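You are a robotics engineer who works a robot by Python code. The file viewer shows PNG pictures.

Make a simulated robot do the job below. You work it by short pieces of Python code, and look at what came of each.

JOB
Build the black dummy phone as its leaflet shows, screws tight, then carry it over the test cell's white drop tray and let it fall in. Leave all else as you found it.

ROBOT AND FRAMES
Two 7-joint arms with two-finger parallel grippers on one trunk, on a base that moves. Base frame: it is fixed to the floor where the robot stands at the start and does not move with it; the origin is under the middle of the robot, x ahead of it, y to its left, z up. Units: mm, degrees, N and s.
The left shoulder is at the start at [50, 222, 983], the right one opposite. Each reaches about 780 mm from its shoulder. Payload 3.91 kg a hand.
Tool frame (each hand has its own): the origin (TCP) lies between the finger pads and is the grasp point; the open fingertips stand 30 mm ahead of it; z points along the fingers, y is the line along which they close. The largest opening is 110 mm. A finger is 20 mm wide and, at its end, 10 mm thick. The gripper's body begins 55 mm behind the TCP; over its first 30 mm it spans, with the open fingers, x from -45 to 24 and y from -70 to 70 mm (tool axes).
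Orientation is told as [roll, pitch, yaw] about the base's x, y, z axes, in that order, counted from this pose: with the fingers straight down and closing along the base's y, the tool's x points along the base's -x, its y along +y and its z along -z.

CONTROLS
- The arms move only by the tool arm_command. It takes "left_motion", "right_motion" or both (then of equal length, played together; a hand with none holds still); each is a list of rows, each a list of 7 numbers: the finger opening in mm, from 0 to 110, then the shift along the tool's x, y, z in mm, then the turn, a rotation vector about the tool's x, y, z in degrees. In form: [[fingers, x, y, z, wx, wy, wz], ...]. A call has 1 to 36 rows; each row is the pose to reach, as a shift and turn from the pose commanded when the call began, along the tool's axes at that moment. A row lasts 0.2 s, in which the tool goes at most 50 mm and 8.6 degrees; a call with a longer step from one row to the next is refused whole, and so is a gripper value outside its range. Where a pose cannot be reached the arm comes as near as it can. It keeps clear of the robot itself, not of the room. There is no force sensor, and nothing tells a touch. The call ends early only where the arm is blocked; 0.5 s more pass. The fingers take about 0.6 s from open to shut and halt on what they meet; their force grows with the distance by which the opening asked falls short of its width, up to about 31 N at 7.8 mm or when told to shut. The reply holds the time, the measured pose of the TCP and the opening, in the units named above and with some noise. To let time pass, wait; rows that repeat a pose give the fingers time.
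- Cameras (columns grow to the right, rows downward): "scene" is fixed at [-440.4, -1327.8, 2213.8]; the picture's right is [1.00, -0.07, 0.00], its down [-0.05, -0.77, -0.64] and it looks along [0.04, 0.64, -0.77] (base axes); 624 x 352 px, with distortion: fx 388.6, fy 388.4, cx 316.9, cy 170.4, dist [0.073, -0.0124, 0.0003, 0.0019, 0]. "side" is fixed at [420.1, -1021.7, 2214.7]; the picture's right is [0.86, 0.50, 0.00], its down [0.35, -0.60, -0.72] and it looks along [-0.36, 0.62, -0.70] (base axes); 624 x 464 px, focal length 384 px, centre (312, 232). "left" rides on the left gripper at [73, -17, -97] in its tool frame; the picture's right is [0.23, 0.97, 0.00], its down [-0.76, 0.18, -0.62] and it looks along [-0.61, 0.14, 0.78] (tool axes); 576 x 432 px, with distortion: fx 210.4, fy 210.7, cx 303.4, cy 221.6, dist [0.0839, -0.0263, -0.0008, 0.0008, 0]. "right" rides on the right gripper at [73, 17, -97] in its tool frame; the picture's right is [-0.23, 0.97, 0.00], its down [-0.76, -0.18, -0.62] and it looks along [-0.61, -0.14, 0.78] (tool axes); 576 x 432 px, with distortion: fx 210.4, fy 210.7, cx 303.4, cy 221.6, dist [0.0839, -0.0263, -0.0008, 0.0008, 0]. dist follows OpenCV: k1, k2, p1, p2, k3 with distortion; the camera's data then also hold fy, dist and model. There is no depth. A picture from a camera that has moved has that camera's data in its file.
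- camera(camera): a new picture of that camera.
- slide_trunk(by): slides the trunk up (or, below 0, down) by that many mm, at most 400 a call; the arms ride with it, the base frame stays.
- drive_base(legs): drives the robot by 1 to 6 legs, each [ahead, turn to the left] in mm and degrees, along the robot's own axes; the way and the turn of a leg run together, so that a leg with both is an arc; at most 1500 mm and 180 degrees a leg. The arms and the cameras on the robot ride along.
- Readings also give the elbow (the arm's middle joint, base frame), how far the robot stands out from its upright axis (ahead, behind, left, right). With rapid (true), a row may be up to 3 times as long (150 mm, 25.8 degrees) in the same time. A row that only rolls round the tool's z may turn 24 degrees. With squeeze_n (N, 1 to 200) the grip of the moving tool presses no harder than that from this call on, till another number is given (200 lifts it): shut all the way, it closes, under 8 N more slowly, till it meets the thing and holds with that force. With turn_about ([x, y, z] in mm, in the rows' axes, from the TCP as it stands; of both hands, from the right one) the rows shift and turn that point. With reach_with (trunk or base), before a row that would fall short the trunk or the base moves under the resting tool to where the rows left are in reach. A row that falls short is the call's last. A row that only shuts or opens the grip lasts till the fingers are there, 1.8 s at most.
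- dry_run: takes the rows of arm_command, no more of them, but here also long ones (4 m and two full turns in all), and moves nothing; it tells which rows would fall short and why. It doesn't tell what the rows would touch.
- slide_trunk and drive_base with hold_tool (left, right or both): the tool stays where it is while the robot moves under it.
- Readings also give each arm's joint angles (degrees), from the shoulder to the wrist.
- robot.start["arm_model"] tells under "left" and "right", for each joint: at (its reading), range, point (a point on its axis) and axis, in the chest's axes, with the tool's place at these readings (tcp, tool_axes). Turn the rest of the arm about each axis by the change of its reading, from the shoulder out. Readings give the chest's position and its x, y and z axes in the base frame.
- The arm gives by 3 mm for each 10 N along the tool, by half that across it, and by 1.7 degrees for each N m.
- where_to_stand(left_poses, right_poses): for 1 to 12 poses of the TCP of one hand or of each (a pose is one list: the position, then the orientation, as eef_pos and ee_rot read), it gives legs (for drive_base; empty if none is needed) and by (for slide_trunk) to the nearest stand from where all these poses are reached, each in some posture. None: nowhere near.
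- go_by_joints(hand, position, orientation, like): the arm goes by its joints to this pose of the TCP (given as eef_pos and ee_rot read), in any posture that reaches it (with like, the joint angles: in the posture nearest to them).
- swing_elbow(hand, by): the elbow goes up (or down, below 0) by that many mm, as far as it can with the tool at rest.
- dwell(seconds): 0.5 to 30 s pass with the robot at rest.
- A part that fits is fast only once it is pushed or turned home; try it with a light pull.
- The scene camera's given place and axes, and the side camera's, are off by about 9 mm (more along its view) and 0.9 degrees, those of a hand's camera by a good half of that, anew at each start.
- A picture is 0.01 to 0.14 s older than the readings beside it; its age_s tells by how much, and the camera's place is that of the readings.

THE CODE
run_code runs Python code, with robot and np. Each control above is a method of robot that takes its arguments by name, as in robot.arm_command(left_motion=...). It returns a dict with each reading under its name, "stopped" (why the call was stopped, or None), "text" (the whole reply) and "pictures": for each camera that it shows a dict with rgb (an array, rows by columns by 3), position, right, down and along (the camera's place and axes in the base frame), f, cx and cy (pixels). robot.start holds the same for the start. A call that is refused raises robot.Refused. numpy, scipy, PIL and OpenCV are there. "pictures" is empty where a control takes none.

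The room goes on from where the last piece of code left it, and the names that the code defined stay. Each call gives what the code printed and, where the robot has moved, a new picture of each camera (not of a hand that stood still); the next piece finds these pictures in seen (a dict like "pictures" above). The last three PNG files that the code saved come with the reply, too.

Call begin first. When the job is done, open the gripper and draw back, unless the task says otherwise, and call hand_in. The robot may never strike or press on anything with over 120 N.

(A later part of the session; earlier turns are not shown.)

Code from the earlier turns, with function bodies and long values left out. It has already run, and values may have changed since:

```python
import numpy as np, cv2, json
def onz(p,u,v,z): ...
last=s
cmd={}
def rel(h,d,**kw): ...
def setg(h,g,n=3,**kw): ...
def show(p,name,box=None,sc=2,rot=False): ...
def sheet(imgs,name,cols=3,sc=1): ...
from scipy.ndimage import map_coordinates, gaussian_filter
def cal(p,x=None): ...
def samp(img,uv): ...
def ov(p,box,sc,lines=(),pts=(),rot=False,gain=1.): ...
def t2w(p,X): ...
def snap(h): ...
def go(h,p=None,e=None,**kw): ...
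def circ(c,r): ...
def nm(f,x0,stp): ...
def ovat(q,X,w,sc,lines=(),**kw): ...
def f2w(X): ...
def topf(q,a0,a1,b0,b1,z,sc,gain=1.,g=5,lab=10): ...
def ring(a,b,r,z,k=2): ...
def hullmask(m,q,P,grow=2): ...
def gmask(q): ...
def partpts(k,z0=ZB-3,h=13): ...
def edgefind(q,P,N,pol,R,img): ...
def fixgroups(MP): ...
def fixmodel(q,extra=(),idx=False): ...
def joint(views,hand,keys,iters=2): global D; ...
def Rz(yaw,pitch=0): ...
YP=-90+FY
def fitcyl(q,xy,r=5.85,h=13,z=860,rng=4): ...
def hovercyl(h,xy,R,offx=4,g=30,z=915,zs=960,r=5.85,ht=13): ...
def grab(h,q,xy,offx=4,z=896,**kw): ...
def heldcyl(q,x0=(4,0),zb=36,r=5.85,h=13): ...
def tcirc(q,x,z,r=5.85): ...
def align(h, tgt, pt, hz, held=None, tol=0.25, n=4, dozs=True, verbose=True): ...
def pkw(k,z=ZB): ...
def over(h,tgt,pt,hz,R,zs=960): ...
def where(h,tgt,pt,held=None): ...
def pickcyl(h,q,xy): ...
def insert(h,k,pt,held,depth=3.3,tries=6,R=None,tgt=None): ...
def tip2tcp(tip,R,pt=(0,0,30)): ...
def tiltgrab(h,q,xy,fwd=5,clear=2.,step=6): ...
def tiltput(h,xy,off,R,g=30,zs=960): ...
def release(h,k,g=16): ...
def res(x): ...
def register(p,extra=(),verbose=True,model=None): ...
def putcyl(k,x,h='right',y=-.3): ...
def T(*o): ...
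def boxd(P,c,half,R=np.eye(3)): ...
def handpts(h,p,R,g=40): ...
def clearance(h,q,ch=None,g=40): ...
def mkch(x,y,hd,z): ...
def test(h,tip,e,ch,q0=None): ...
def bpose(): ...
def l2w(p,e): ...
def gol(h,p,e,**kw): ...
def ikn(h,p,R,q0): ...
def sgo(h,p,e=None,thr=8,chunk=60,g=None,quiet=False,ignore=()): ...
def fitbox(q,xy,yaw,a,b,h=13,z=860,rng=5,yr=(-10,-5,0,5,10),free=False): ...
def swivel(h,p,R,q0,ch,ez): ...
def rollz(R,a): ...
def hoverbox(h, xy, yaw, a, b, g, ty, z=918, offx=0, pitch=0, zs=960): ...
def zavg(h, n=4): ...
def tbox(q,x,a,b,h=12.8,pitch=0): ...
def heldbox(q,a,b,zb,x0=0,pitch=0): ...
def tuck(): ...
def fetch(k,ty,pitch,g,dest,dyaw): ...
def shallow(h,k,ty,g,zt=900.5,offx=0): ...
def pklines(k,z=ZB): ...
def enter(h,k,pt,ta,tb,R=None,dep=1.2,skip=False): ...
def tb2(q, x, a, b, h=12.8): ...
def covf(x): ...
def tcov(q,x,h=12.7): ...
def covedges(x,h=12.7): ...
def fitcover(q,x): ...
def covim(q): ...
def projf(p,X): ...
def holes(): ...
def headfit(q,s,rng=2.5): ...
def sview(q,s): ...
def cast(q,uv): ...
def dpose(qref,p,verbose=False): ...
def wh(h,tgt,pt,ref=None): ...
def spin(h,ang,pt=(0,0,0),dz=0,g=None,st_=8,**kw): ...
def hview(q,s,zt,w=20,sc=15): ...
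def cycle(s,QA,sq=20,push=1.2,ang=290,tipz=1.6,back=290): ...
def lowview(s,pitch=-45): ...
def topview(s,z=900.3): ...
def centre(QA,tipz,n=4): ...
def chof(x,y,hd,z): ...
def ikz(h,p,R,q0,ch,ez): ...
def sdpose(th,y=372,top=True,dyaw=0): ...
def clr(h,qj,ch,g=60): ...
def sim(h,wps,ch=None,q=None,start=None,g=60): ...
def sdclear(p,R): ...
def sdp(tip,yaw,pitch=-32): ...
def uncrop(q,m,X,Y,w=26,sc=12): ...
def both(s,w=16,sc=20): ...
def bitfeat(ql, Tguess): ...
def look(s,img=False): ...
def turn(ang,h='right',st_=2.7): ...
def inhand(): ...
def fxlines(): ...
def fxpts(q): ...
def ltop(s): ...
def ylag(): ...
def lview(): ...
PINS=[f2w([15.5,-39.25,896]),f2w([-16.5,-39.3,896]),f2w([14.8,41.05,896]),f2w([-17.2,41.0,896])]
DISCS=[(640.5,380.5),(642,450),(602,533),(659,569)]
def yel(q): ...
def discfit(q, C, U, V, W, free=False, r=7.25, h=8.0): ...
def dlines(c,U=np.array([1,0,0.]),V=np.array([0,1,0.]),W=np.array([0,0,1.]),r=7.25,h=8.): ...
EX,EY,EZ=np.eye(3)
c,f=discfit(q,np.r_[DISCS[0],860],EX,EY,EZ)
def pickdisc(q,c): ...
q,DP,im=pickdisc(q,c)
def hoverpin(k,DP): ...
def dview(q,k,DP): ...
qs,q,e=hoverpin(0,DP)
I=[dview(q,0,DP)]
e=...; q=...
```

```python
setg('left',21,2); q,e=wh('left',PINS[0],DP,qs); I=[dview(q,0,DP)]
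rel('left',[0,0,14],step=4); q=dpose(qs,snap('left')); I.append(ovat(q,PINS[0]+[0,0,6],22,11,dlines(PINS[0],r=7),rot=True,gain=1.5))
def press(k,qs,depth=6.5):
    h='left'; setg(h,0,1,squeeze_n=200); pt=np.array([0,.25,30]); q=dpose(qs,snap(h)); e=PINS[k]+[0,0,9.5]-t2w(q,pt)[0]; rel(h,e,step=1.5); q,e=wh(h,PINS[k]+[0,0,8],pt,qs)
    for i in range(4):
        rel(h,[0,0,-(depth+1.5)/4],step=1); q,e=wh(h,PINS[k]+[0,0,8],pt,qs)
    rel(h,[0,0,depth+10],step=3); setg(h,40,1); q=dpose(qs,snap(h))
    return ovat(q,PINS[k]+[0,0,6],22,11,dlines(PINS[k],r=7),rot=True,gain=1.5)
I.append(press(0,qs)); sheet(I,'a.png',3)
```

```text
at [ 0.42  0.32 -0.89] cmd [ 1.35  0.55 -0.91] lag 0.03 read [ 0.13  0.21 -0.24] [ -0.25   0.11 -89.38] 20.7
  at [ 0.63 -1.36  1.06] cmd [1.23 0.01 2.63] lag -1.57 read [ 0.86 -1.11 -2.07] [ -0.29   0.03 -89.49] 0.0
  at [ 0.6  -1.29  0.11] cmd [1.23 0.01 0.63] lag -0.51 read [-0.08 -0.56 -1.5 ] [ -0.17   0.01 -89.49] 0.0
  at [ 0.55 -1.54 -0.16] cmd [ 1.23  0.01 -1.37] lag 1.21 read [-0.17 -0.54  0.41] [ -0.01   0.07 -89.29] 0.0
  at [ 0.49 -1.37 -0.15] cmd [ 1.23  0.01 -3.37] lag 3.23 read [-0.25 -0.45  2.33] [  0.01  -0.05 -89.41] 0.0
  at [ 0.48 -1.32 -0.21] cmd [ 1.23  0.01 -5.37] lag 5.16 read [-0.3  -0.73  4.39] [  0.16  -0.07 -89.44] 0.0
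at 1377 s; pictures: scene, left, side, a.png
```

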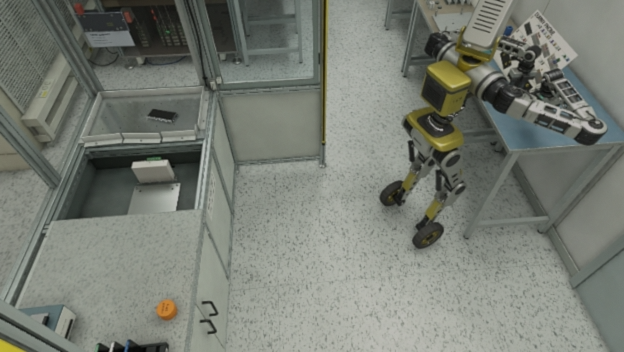

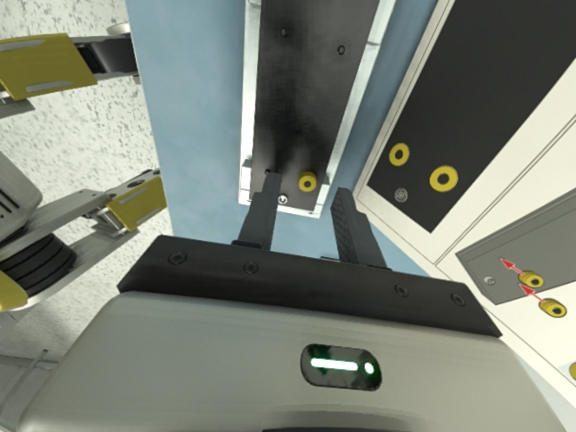

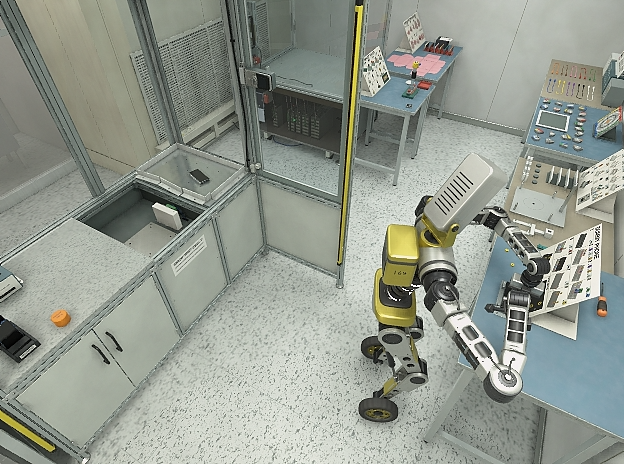

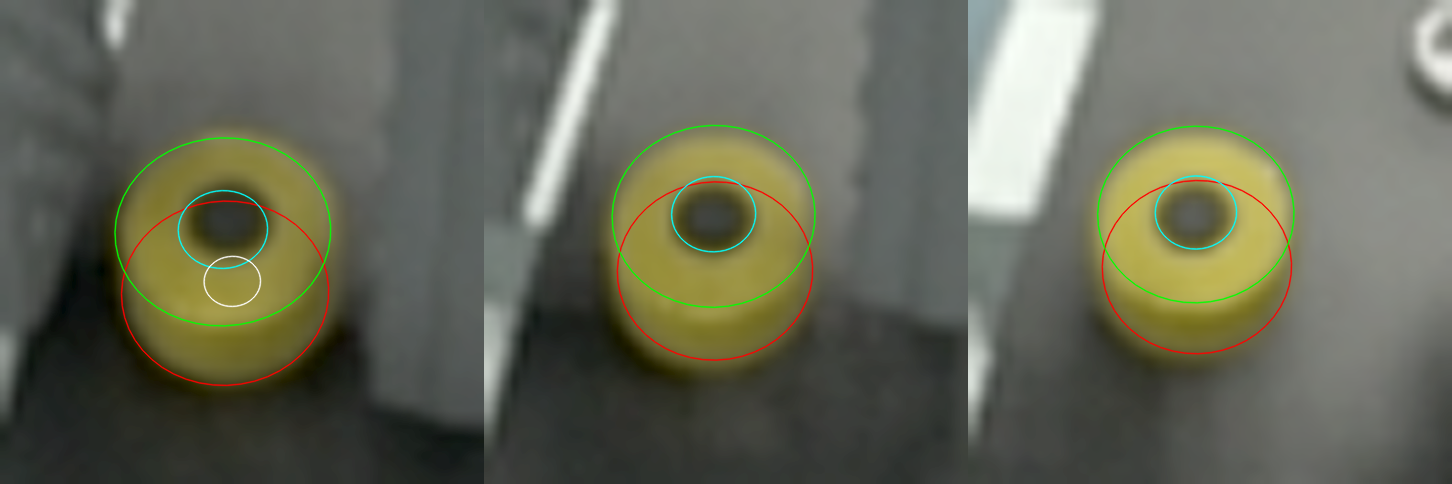

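```python
def pull(k,qs,lift=2.2):
    h='left'; pt=np.array([0,.25,30]); setg(h,21,1); q=dpose(qs,snap(h)); e=PINS[k]+[0,0,11]-t2w(q,pt)[0]; rel(h,e,step=3)
    q=dpose(qs,snap(h)); e=PINS[k]+[0,0,2]-t2w(q,pt)[0]; rel(h,e*[.7,.7,1],step=2)
    setg(h,0,1,squeeze_n=10); a=dpose(qs,snap(h)); rel(h,[0,0,lift],step=.6); b=dpose(qs,snap(h))
    print('hand rose',b['tcp'][0]-a['tcp'][0],last[h+'_opening'])
    rel(h,[0,0,-lift-1.5],step=.8); setg(h,21,1); rel(h,[0,0,16],step=4)
    return a,b
a,b=pull(0,qs)
A=a['rgb'].astype(int); B=b['rgb'].astype(int); box=(slice(0,240),slice(215,385))
an=np.dstack([A.mean(2),B.mean(2),B.mean(2)])[box]; sheet([a['rgb'][box],b['rgb'][box],(255*(an/255)**.7).astype(np.uint8)],'a.png',3,sc=3)
```

```text
hand rose [ 0.09 -0.13  0.31] 13.3
at 1385 s; pictures: scene, left, side, a.png
```

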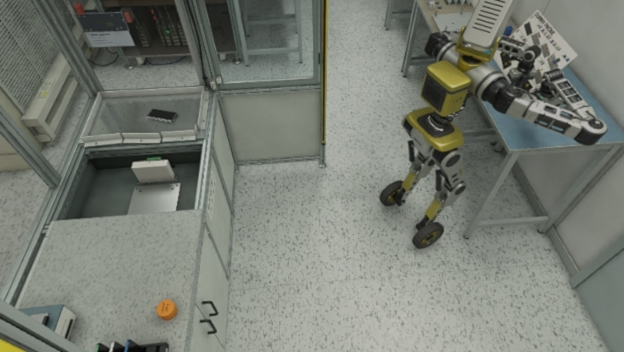

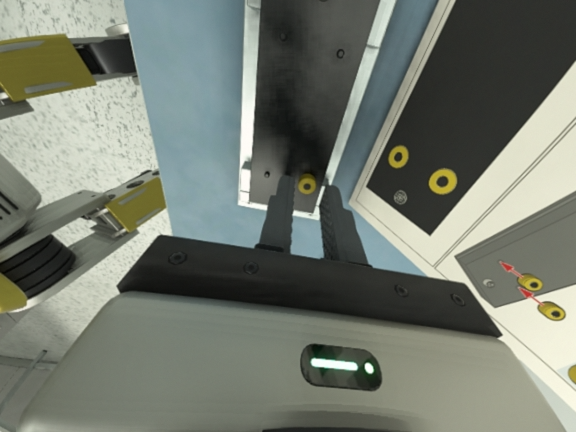

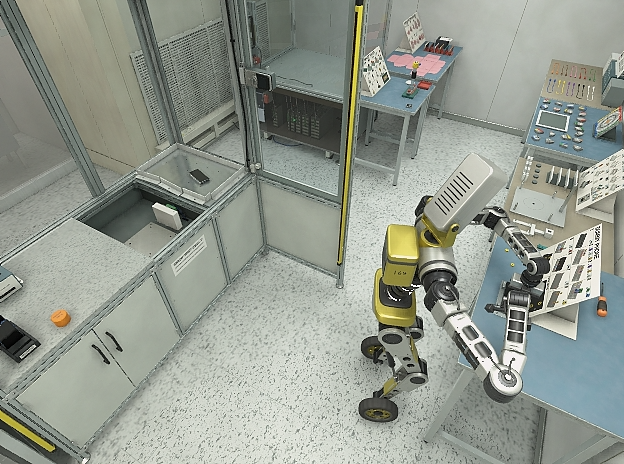

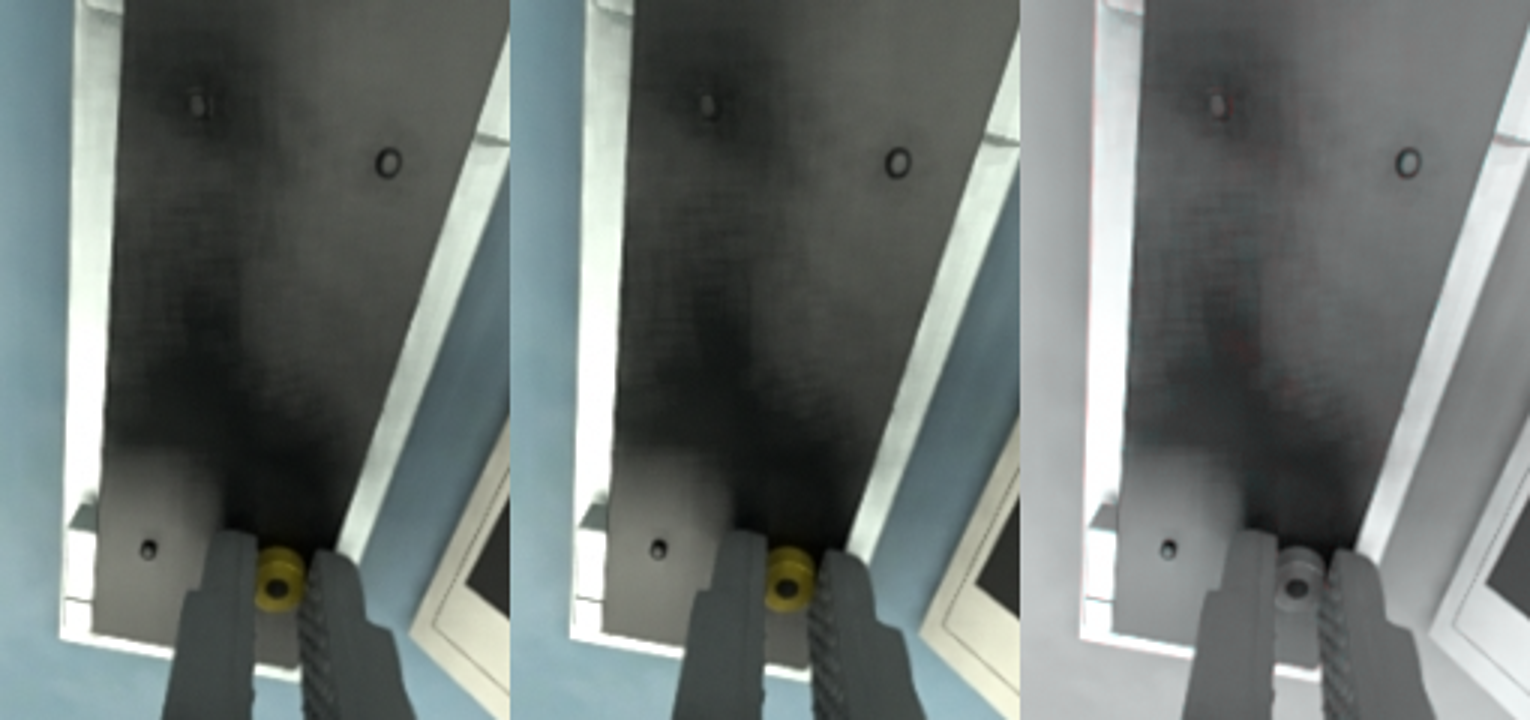

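```python
def fetch(i):
    go('left',[*cmd['left'][0][:2],955],step=15); sgo('left',[*DISCS[i],955],Rz(YP),thr=15,g=32,quiet=True); go('left',[*DISCS[i],905],step=12)
    q=cal(snap('left')); c,f=discfit(q,np.r_[DISCS[i],860],EX,EY,EZ); print('disc',c,f,q['tcp'][0]); im0=ovat(q,c+[0,0,4],22,11,dlines(c,r=7),rot=True)
    assert f<-45
    q,DP,im=pickdisc(q,c); assert 11.5<last['left_opening']<14.5
    return DP,[im0,cv2.resize(im,(484,484))]
def lower(k,DP):
    qs,q,e=hoverpin(k,DP); I=[dview(q,k,DP)]; lag0=e[2]-(cmd['left'][0][2]-DP[2]-896)
    for i in range(7):
        rel('left',[-e[0]*.6,-e[1]*.6,-1.2],step=.6); q,e=wh('left',PINS[k],DP,qs)
        if e[2]-(cmd['left'][0][2]-DP[2]-896)>lag0+1.4: break
    I.append(dview(q,k,DP)); return qs,e,I
DP,I=fetch(1); qs,e,I2=lower(1,DP); sheet(I+I2,'a.png',2)
```

```text
disc [642.05 450.12 860.  ] -75.77298172542567 [643.94 450.   903.79]
held [ 1.38  0.   31.16] -43 12.8 12.8 890.8186839184659
  at [-0.33 -0.43  5.  ] cmd [ 1.12 -0.32  5.35] lag -0.35 read [-1.42  0.11 -1.31] [  0.2    0.12 -89.42] 12.8
  at [-0.37 -0.37  5.05] cmd [1.38 0.02 4.65] lag 0.41 read [-1.68 -0.19 -0.61] [  0.25   0.1  -89.45] 12.8
  at [0.43 0.2  3.55] cmd [1.6  0.24 3.45] lag 0.1 read [-0.18 -0.41 -0.05] [  0.27   0.1  -89.41] 12.8
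  at [0.38 0.11 2.42] cmd [1.35 0.12 2.25] lag 0.18 read [0.17 0.64 0.3 ] [  0.28   0.06 -89.47] 12.8
  at [-0.59  0.17  1.54] cmd [1.12 0.06 1.05] lag 0.49 read [-0.83 -0.35 -0.03] [ -0.19   0.11 -89.42] 12.8
  at [ 0.47 -0.01  0.3 ] cmd [ 1.47 -0.04 -0.15] lag 0.46 read [-0.58  0.47 -0.13] [ -0.29   0.13 -89.46] 12.8
  at [ 0.2  -0.06  0.14] cmd [ 1.19 -0.04 -1.35] lag 1.5 read [-0.48  0.36  0.93] [ -0.22   0.1  -89.49] 12.8
  at [ 0.08 -0.09  0.12] cmd [ 1.07  0.   -2.55] lag 2.68 read [-0.71  0.07  1.44] [ -0.14   0.11 -89.46] 12.8
at 1403 s; pictures: scene, left, side, a.png
```

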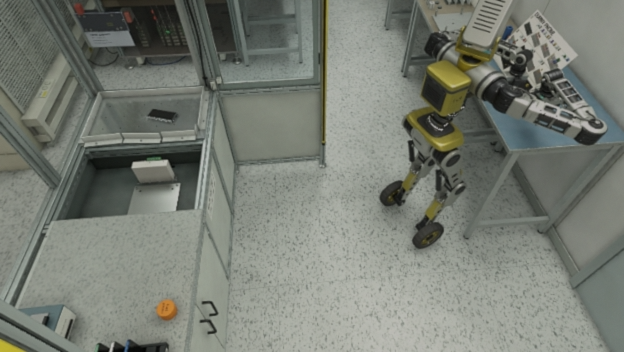

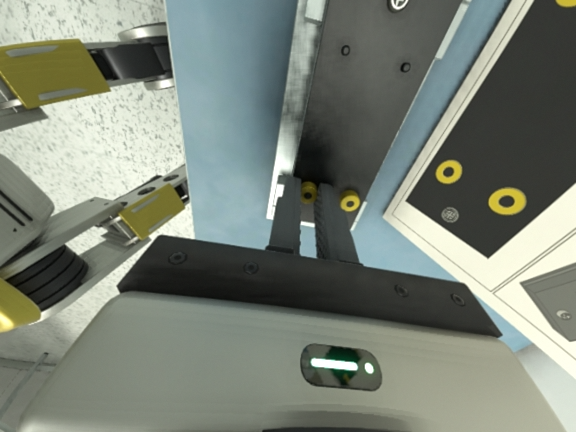

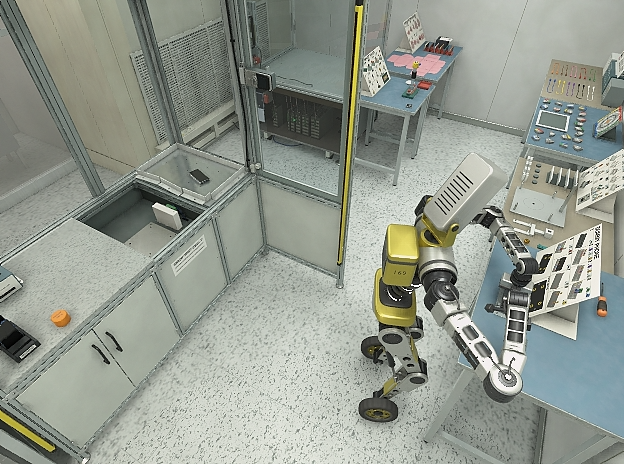

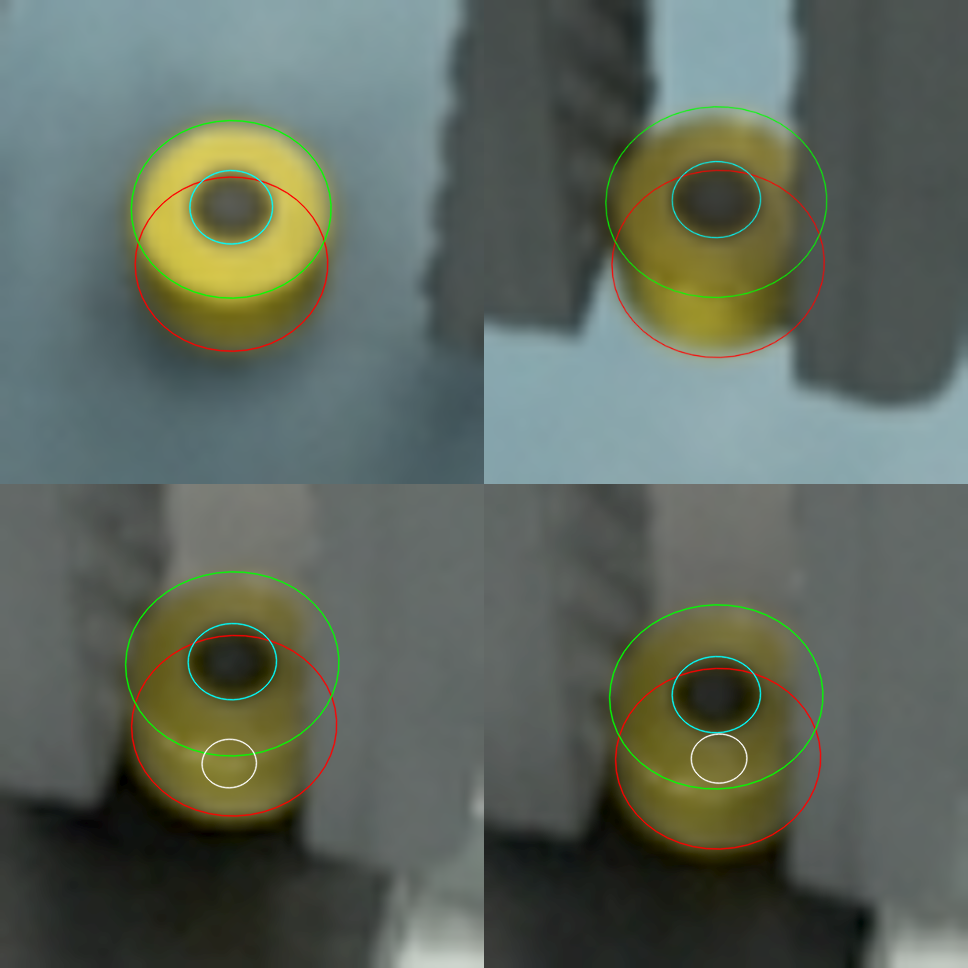

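```python
def finish(k,qs):
    rel('left',[0,0,1.5],step=1); setg('left',20,2); rel('left',[0,0,14],step=4); return press(k,qs)
QS={1:qs}; J=[finish(1,qs)]
DP,I=fetch(2); qs,e,I2=lower(2,DP); QS[2]=qs; sheet(J+I+I2,'a.png',3)
```

```text
at [ 0.96 -0.5   0.41] cmd [0.93 0.05 0.25] lag 0.17 read [ 1.78 -0.03  0.08] [ -0.19   0.15 -89.45] 0.0
  at [ 1.   -0.5   0.29] cmd [ 0.93  0.05 -1.75] lag 2.04 read [1.85 0.15 2.07] [ -0.12   0.11 -89.46] 0.0
  at [ 1.   -0.44  0.09] cmd [ 0.93  0.05 -3.75] lag 3.84 read [ 1.51 -0.27  3.38] [  0.12   0.09 -89.41] 0.0
big err left 6.1 [650.1 196.8 934. ] [648.07 196.35 928.25]
  at [ 1.01 -0.45 -0.01] cmd [ 0.93  0.05 -5.75] lag 5.74 read [ 1.44 -0.3   5.28] [  0.2    0.12 -89.4 ] 0.0
big err left 7.9 [650.1 196.8 933.9] [648.07 196.35 926.25]
  at [ 0.96 -0.46 -0.1 ] cmd [ 0.93  0.05 -7.75] lag 7.65 read [1.48 0.03 7.05] [  0.29   0.13 -89.42] 0.0
disc [602.19 532.43 860.  ] -73.91942709917404 [602.02 531.87 904.93]
held [ 1.5  -0.02 31.54] -38 12.5 12.5 891.4093975173031
  at [ 0.33 -0.05  5.82] cmd [0.64 0.58 5.84] lag -0.03 read [0.95 0.64 0.66] [  0.31  -0.04 -89.43] 12.5
  at [-0.64 -0.    3.96] cmd [0.37 0.61 4.33] lag -0.36 read [-0.47 -0.03  0.2 ] [  0.35  -0.04 -89.46] 12.5
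  at [-0.54  0.01  3.94] cmd [0.76 0.61 3.13] lag 0.81 read [-1.01  0.05  1.33] [  0.24  -0.01 -89.41] 12.5
  at [0.8  0.04 3.2 ] cmd [1.08 0.61 1.93] lag 1.27 read [ 0.02 -0.32  1.55] [  0.29  -0.06 -89.48] 12.5
at 1428 s; pictures: scene, left, side, a.png
```

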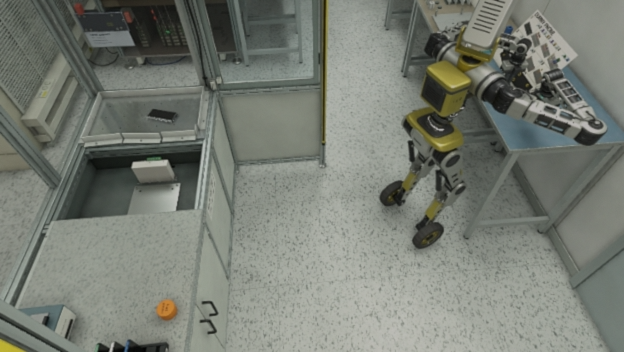

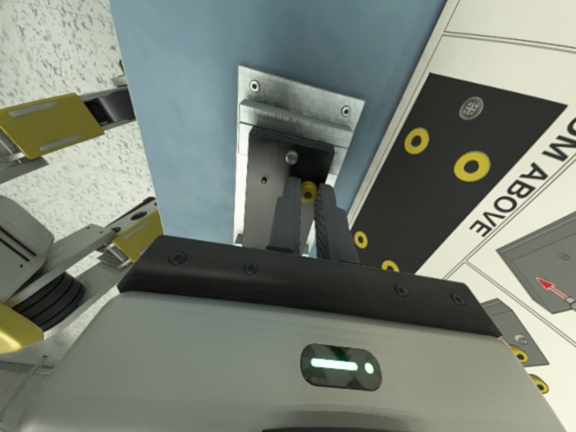

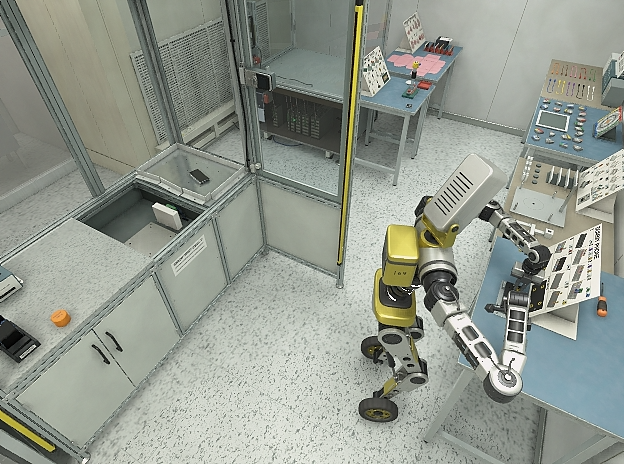

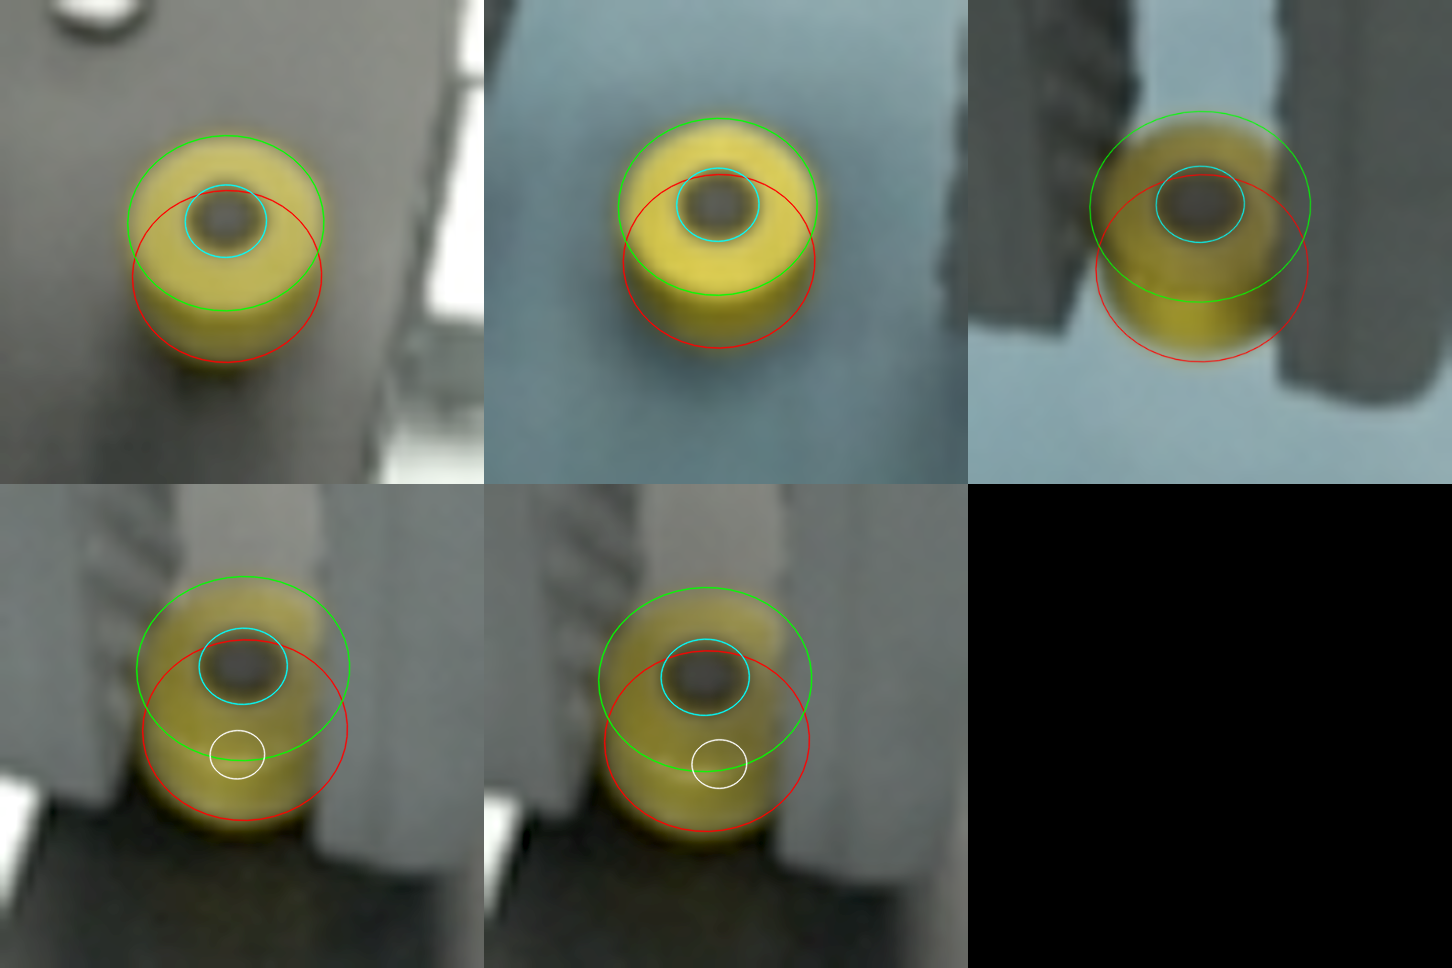

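```python
def settle(k,DP,qs,e):
    for i in range(8):
        lag=e[2]-(cmd['left'][0][2]-DP[2]-896)
        if e[2]<.6 and lag>1.5: break
        rel('left',[-e[0]*.6,-e[1]*.6,-1.0 if lag<1.5 else 0],step=.4); q,e=wh('left',PINS[k],DP,qs)
    return e
rel('left',[-.5,0,0],step=.3); q,e=wh('left',PINS[2],DP,qs)
e=settle(2,DP,qs,e)
```

```text
at [ 0.65 -0.01  2.89] cmd [0.58 0.61 1.93] lag 0.96 read [ 0.4  -0.36  1.26] [  0.25  -0.07 -89.51] 12.5
  at [-0.13  0.09  1.5 ] cmd [0.19 0.61 0.93] lag 0.57 read [0.17 0.01 1.2 ] [  0.32  -0.06 -89.45] 12.5
  at [-0.11  0.08  0.23] cmd [ 0.27  0.56 -0.07] lag 0.31 read [ 0.84 -0.31  0.93] [  0.35  -0.09 -89.48] 12.5
  at [-0.11  0.13 -0.24] cmd [ 0.34  0.51 -1.07] lag 0.84 read [ 0.83 -0.21  1.48] [  0.38  -0.1  -89.47] 12.5
  at [ 0.15 -0.31 -0.13] cmd [ 0.4   0.43 -2.07] lag 1.94 read [ 0.9  -0.54  2.53] [  0.31  -0.08 -89.49] 12.5
at 1432 s; pictures: scene, left, side
```

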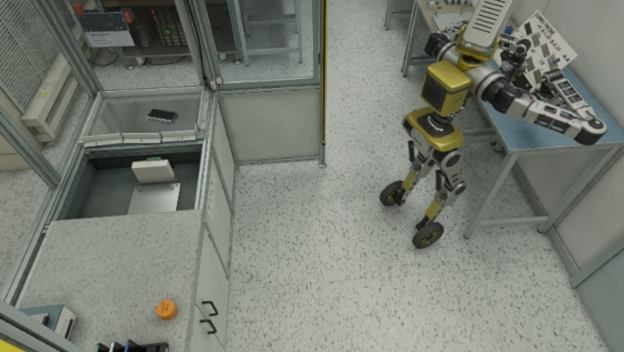

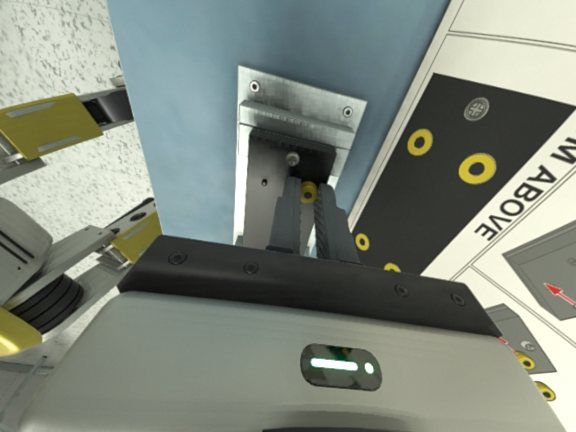

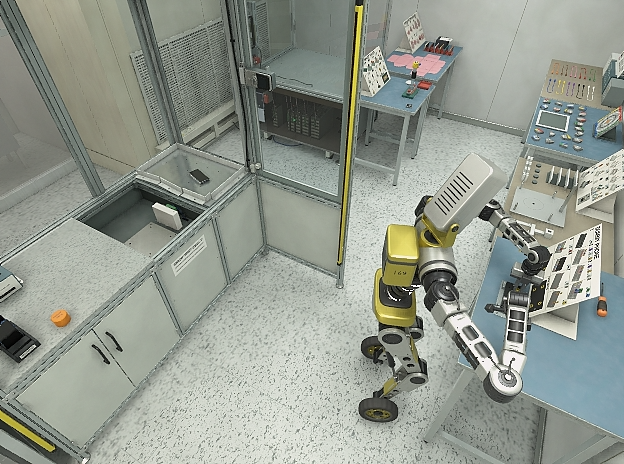

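```python
J=[finish(2,qs)]
DP,I=fetch(3); qs,e,I2=lower(3,DP); QS[3]=qs; e=settle(3,DP,qs,e); sheet(J+I+I2,'a.png',3)
```

```text
at [ 0.11 -0.45  1.05] cmd [0.63 0.87 0.4 ] lag 0.65 read [ 0.33 -1.1   1.02] [  0.3   -0.01 -89.46] 0.0
  at [ 0.22  0.52 -0.24] cmd [ 0.63  0.87 -1.6 ] lag 1.35 read [ 0.04 -0.16  1.26] [  0.31  -0.02 -89.48] 0.0
  at [ 0.46  0.44 -0.32] cmd [ 0.63  0.87 -3.6 ] lag 3.28 read [ 0.31 -0.2   3.09] [  0.37   0.02 -89.47] 0.0
big err left 5.2 [678.5 277.4 933.6] [678.26 277.86 928.4 ]
  at [ 0.51  0.4  -0.46] cmd [ 0.63  0.87 -5.6 ] lag 5.14 read [ 0.58 -0.73  5.34] [  0.49   0.02 -89.42] 0.0
big err left 7.2 [678.6 277.4 933.6] [678.26 277.86 926.4 ]
  at [ 0.65  0.39 -0.53] cmd [ 0.63  0.87 -7.6 ] lag 7.07 read [ 0.65 -0.78  7.29] [  0.51   0.03 -89.44] 0.0
disc [659.88 567.71 860.  ] -76.96479963487047 [660.53 569.01 905.86]
held [ 1.9   0.09 31.95] -45 12.8 12.8 891.9964119777989
  at [-0.56  0.45  5.14] cmd [0.77 0.52 5.84] lag -0.7 read [-0.51  0.78 -0.02] [ -0.06   0.05 -89.38] 12.8
  at [0.46 0.32 4.43] cmd [1.22 0.16 5.  ] lag -0.57 read [-0.21  0.39  0.17] [ -0.1    0.08 -89.37] 12.8
  at [ 0.4  -0.79  3.17] cmd [ 0.94 -0.03  3.8 ] lag -0.63 read [ 0.6   0.32 -0.27] [ -0.09   0.07 -89.38] 12.8
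  at [ 0.53 -0.07  2.4 ] cmd [0.7  0.44 2.6 ] lag -0.2 read [0.75 0.1  0.42] [ -0.02   0.02 -89.39] 12.8
  at [ 0.53 -0.25  1.54] cmd [0.38 0.49 1.4 ] lag 0.14 read [1.06 0.55 1.17] [ -0.08   0.03 -89.36] 12.8
  at [-0.02 -0.43 -0.39] cmd [0.06 0.64 0.2 ] lag -0.59 read [ 0.61 -0.59 -0.67] [  0.04   0.04 -89.4 ] 12.8
  at [ 0.37 -0.65 -0.96] cmd [ 0.07  0.9  -1.  ] lag 0.04 read [ 0.79 -0.31 -0.2 ] [  0.05  -0.11 -89.43] 12.8
  at [ 0.35 -0.65 -0.99] cmd [-0.15  1.28 -2.2 ] lag 1.21 read [ 0.9  -0.63  0.98] [  0.09  -0.18 -89.42] 12.8
  at [ 0.31 -0.71 -0.96] cmd [-0.36  1.67 -3.2 ] lag 2.24 read [ 0.82 -0.96  2.85] [  0.23  -0.23 -89.42] 12.8
at 1460 s; pictures: scene, left, side, a.png
```

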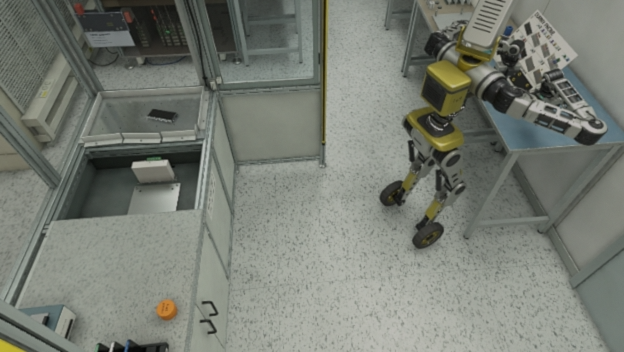

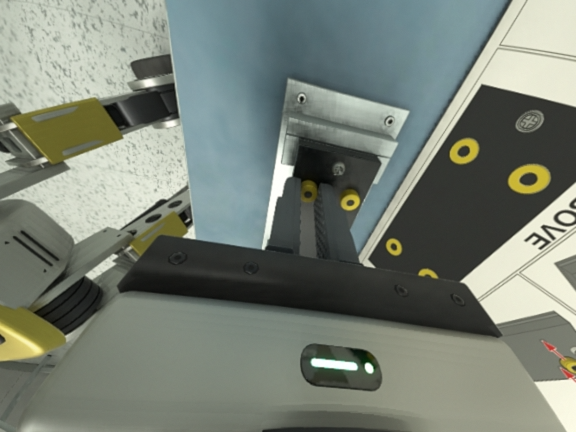

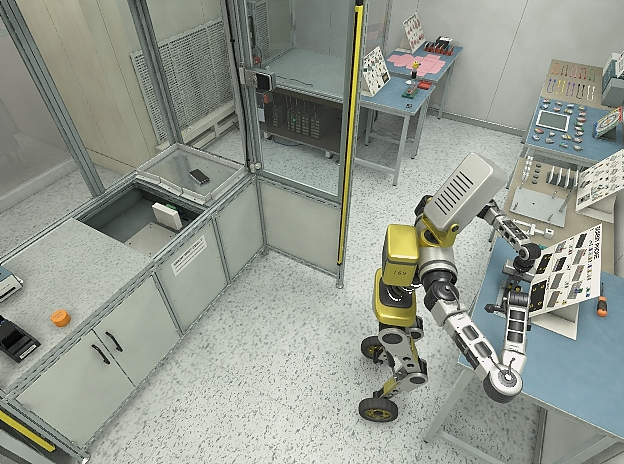

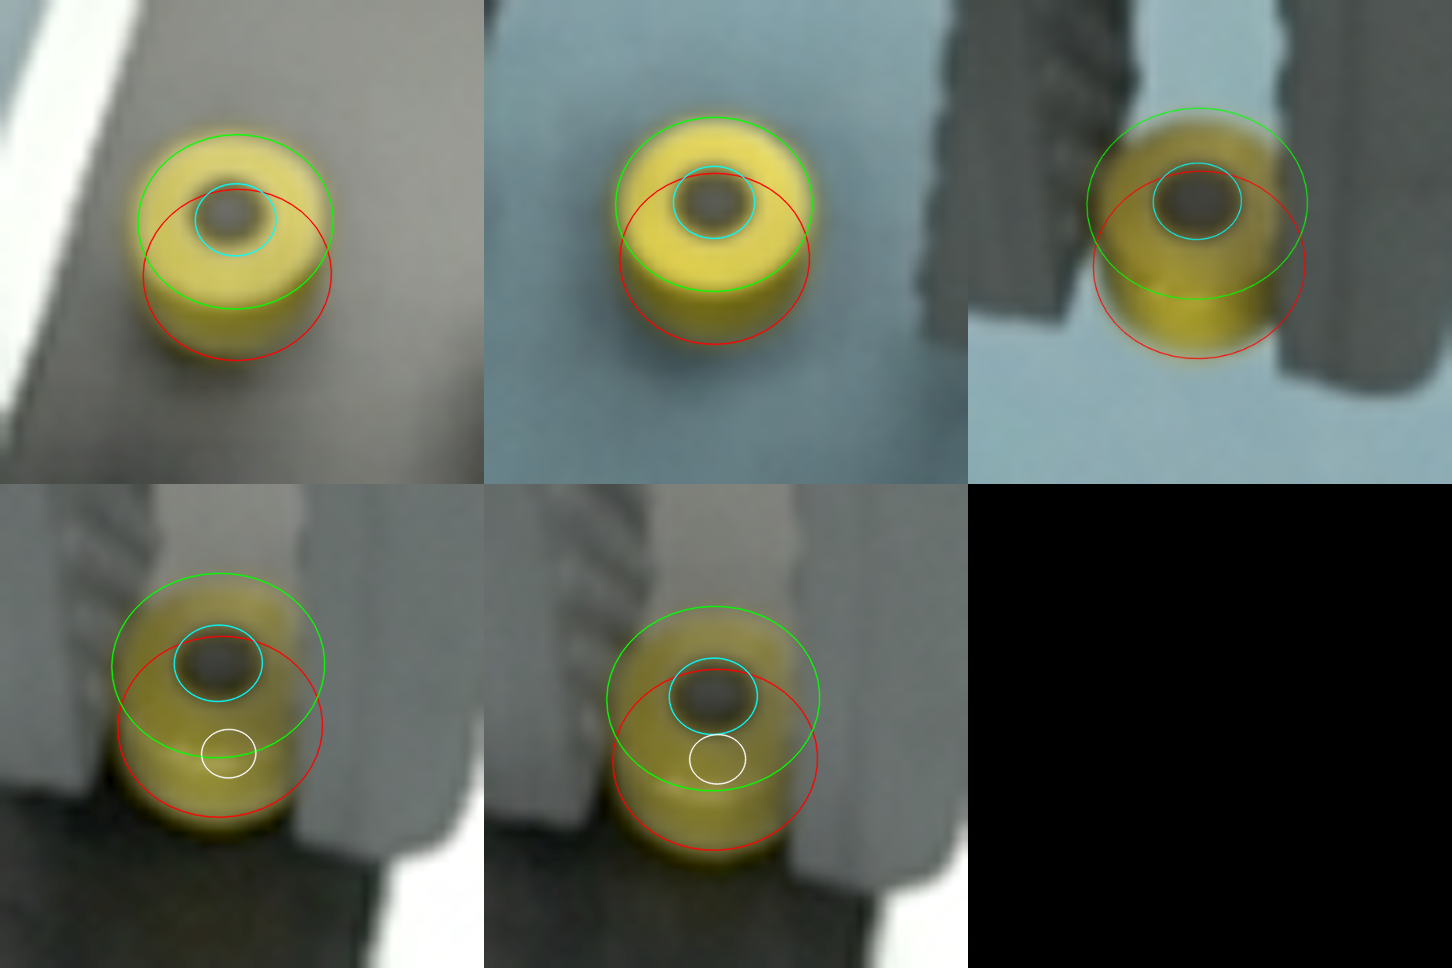

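```python
J=[finish(3,qs)]
def pull(k,lift=1.9):
    h='left'; pt=np.array([0,.25,30]); nb=k^1
    go(h,[*cmd[h][0][:2],945],g=21); go(h,PINS[k]+[0,0,45],Rz(YP),step=20); qs=register(snap(h),verbose=False)
    e=PINS[k]+[0,0,10]-t2w(qs,pt)[0]; rel(h,e,step=3)
    q=dpose(qs,snap(h)); e=PINS[k]+[0,0,2]-t2w(q,pt)[0]; rel(h,e*[.7,.7,1],step=2)
    setg(h,0,1,squeeze_n=10); a=dpose(qs,snap(h)); tot=0
    def tl(q,j):
        c,f=discfit(q,PINS[j],EX,EY,EZ); return projf(q,c+[0,0,8])[0]
    u0,v0=tl(a,nb),tl(a,k)
    for i in range(6):
        d=1.2 if i==0 else .7; rel(h,[0,0,d],step=.6); tot+=d; b=dpose(a,snap(h)); rise=b['tcp'][0][2]-a['tcp'][0][2]
        if rise>lift-.4: break
    X=onz(a,*u0,904); Xk=onz(a,*v0,904)
    print(k,'cmd',round(tot,1),'rose',round(rise,2),'neighbour px',tl(b,nb)-u0,'(if left behind',projf(b,X)[0]-u0,') own px',tl(b,k)-v0,last[h+'_opening'])
    rel(h,[0,0,-tot-2],step=.8); rel(h,[0,0,1],step=1); setg(h,21,1); rel(h,[0,0,16],step=4)
pull(3); sheet(J,'a.png',1)
```

```text
at [0.72 0.39 2.17] cmd [0.27 0.34 2.66] lag -0.49 read [ 1.43  0.26 -0.6 ] [ -0.13   0.09 -89.43] 0.0
  at [ 0.64 -0.38  0.01] cmd [0.27 0.34 0.66] lag -0.64 read [ 1.03 -0.76 -0.67] [ -0.15   0.11 -89.36] 0.0
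  at [ 0.69 -0.03 -0.69] cmd [ 0.27  0.34 -1.34] lag 0.66 read [1.28 0.32 1.7 ] [  0.01   0.04 -89.41] 0.0
  at [ 0.67 -0.01 -0.72] cmd [ 0.27  0.34 -3.34] lag 2.62 read [1.3  0.29 3.61] [  0.08   0.07 -89.38] 0.0
big err left 6.2 [647.6 276.7 934.6] [646.02 276.94 928.66]
  at [ 0.72 -0.   -0.81] cmd [ 0.27  0.34 -5.34] lag 4.53 read [1.43 0.29 5.55] [  0.06   0.1  -89.39] 0.0
3 cmd 1.9 rose 1.79 neighbour px [-0.06 -0.16] (if left behind [-0.08 -1.49] ) own px [-0.09  0.01] 13.1
at 1476 s; pictures: scene, left, side, a.png
```

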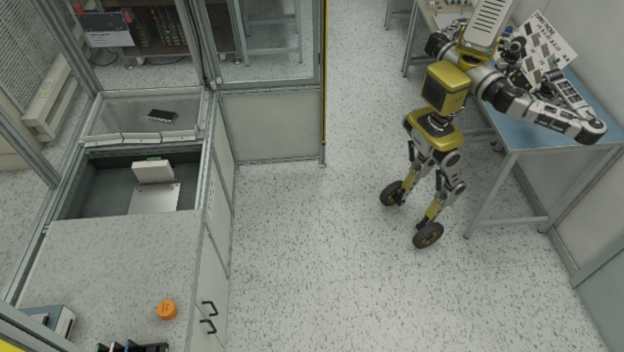

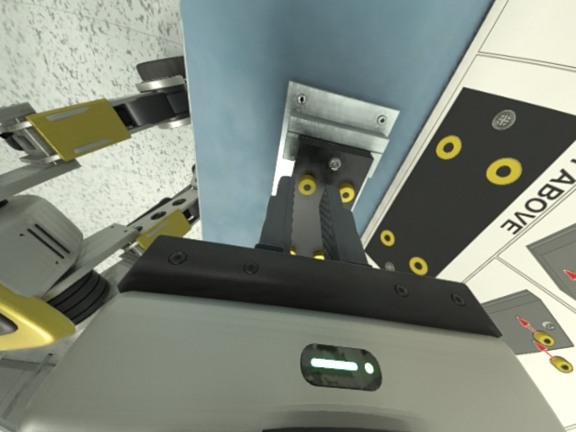

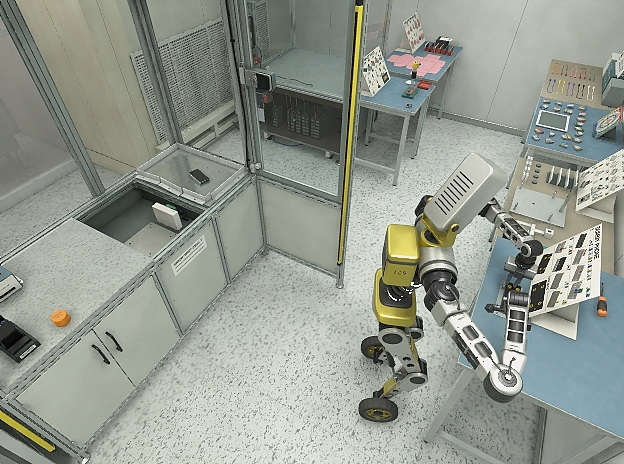

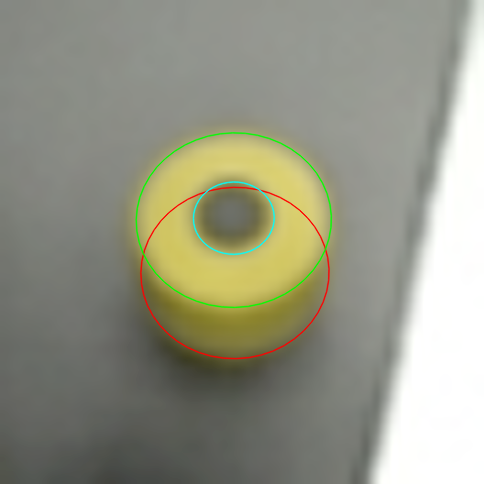

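```python
for k in(2,1,0): pull(k)
go('left',[*cmd['left'][0][:2],960],g=80); go('left',f2w([17,-60,975]),Rz(YP)); qb=register(snap('left'))
sgo('left',[600,240,960],Rz(-10,-42),thr=15,quiet=True); qa=register(snap('left'))
show(ov(qa,(170,60,460,210),5,fxlines()[:1],rot=True,gain=1.5),'a.png',sc=1); show(topf(qb,-45,45,-95,95,900,7,1.3,g=0),'b.png',sc=1)
```

```text
2 cmd 2.6 rose 2.68 neighbour px [-0.04 -0.24] (if left behind [ 0.7  -1.84] ) own px [-0.03  0.06] 13.4
1 cmd 2.6 rose 2.54 neighbour px [-0.01 -0.16] (if left behind [-0.76 -1.69] ) own px [ 0.07 -0.06] 13.1
0 cmd 3.3 rose 2.82 neighbour px [-0.03 -0.31] (if left behind [ 0.43 -1.66] ) own px [-0.02 -0.07] 13.3
reg [-0.43 -0.1   0.35 -0.    0.01  0.   -0.32  0.07] n 91 mad 0.08 tcp [680.82 176.69 976.36]
reg [ 0.11 -0.43 -0.11  0.    0.   -0.02 -0.35  0.09] n 116 mad 0.07 tcp [600.49 240.18 960.62]
at 1517 s; pictures: scene, left, side, a.png, b.png
```

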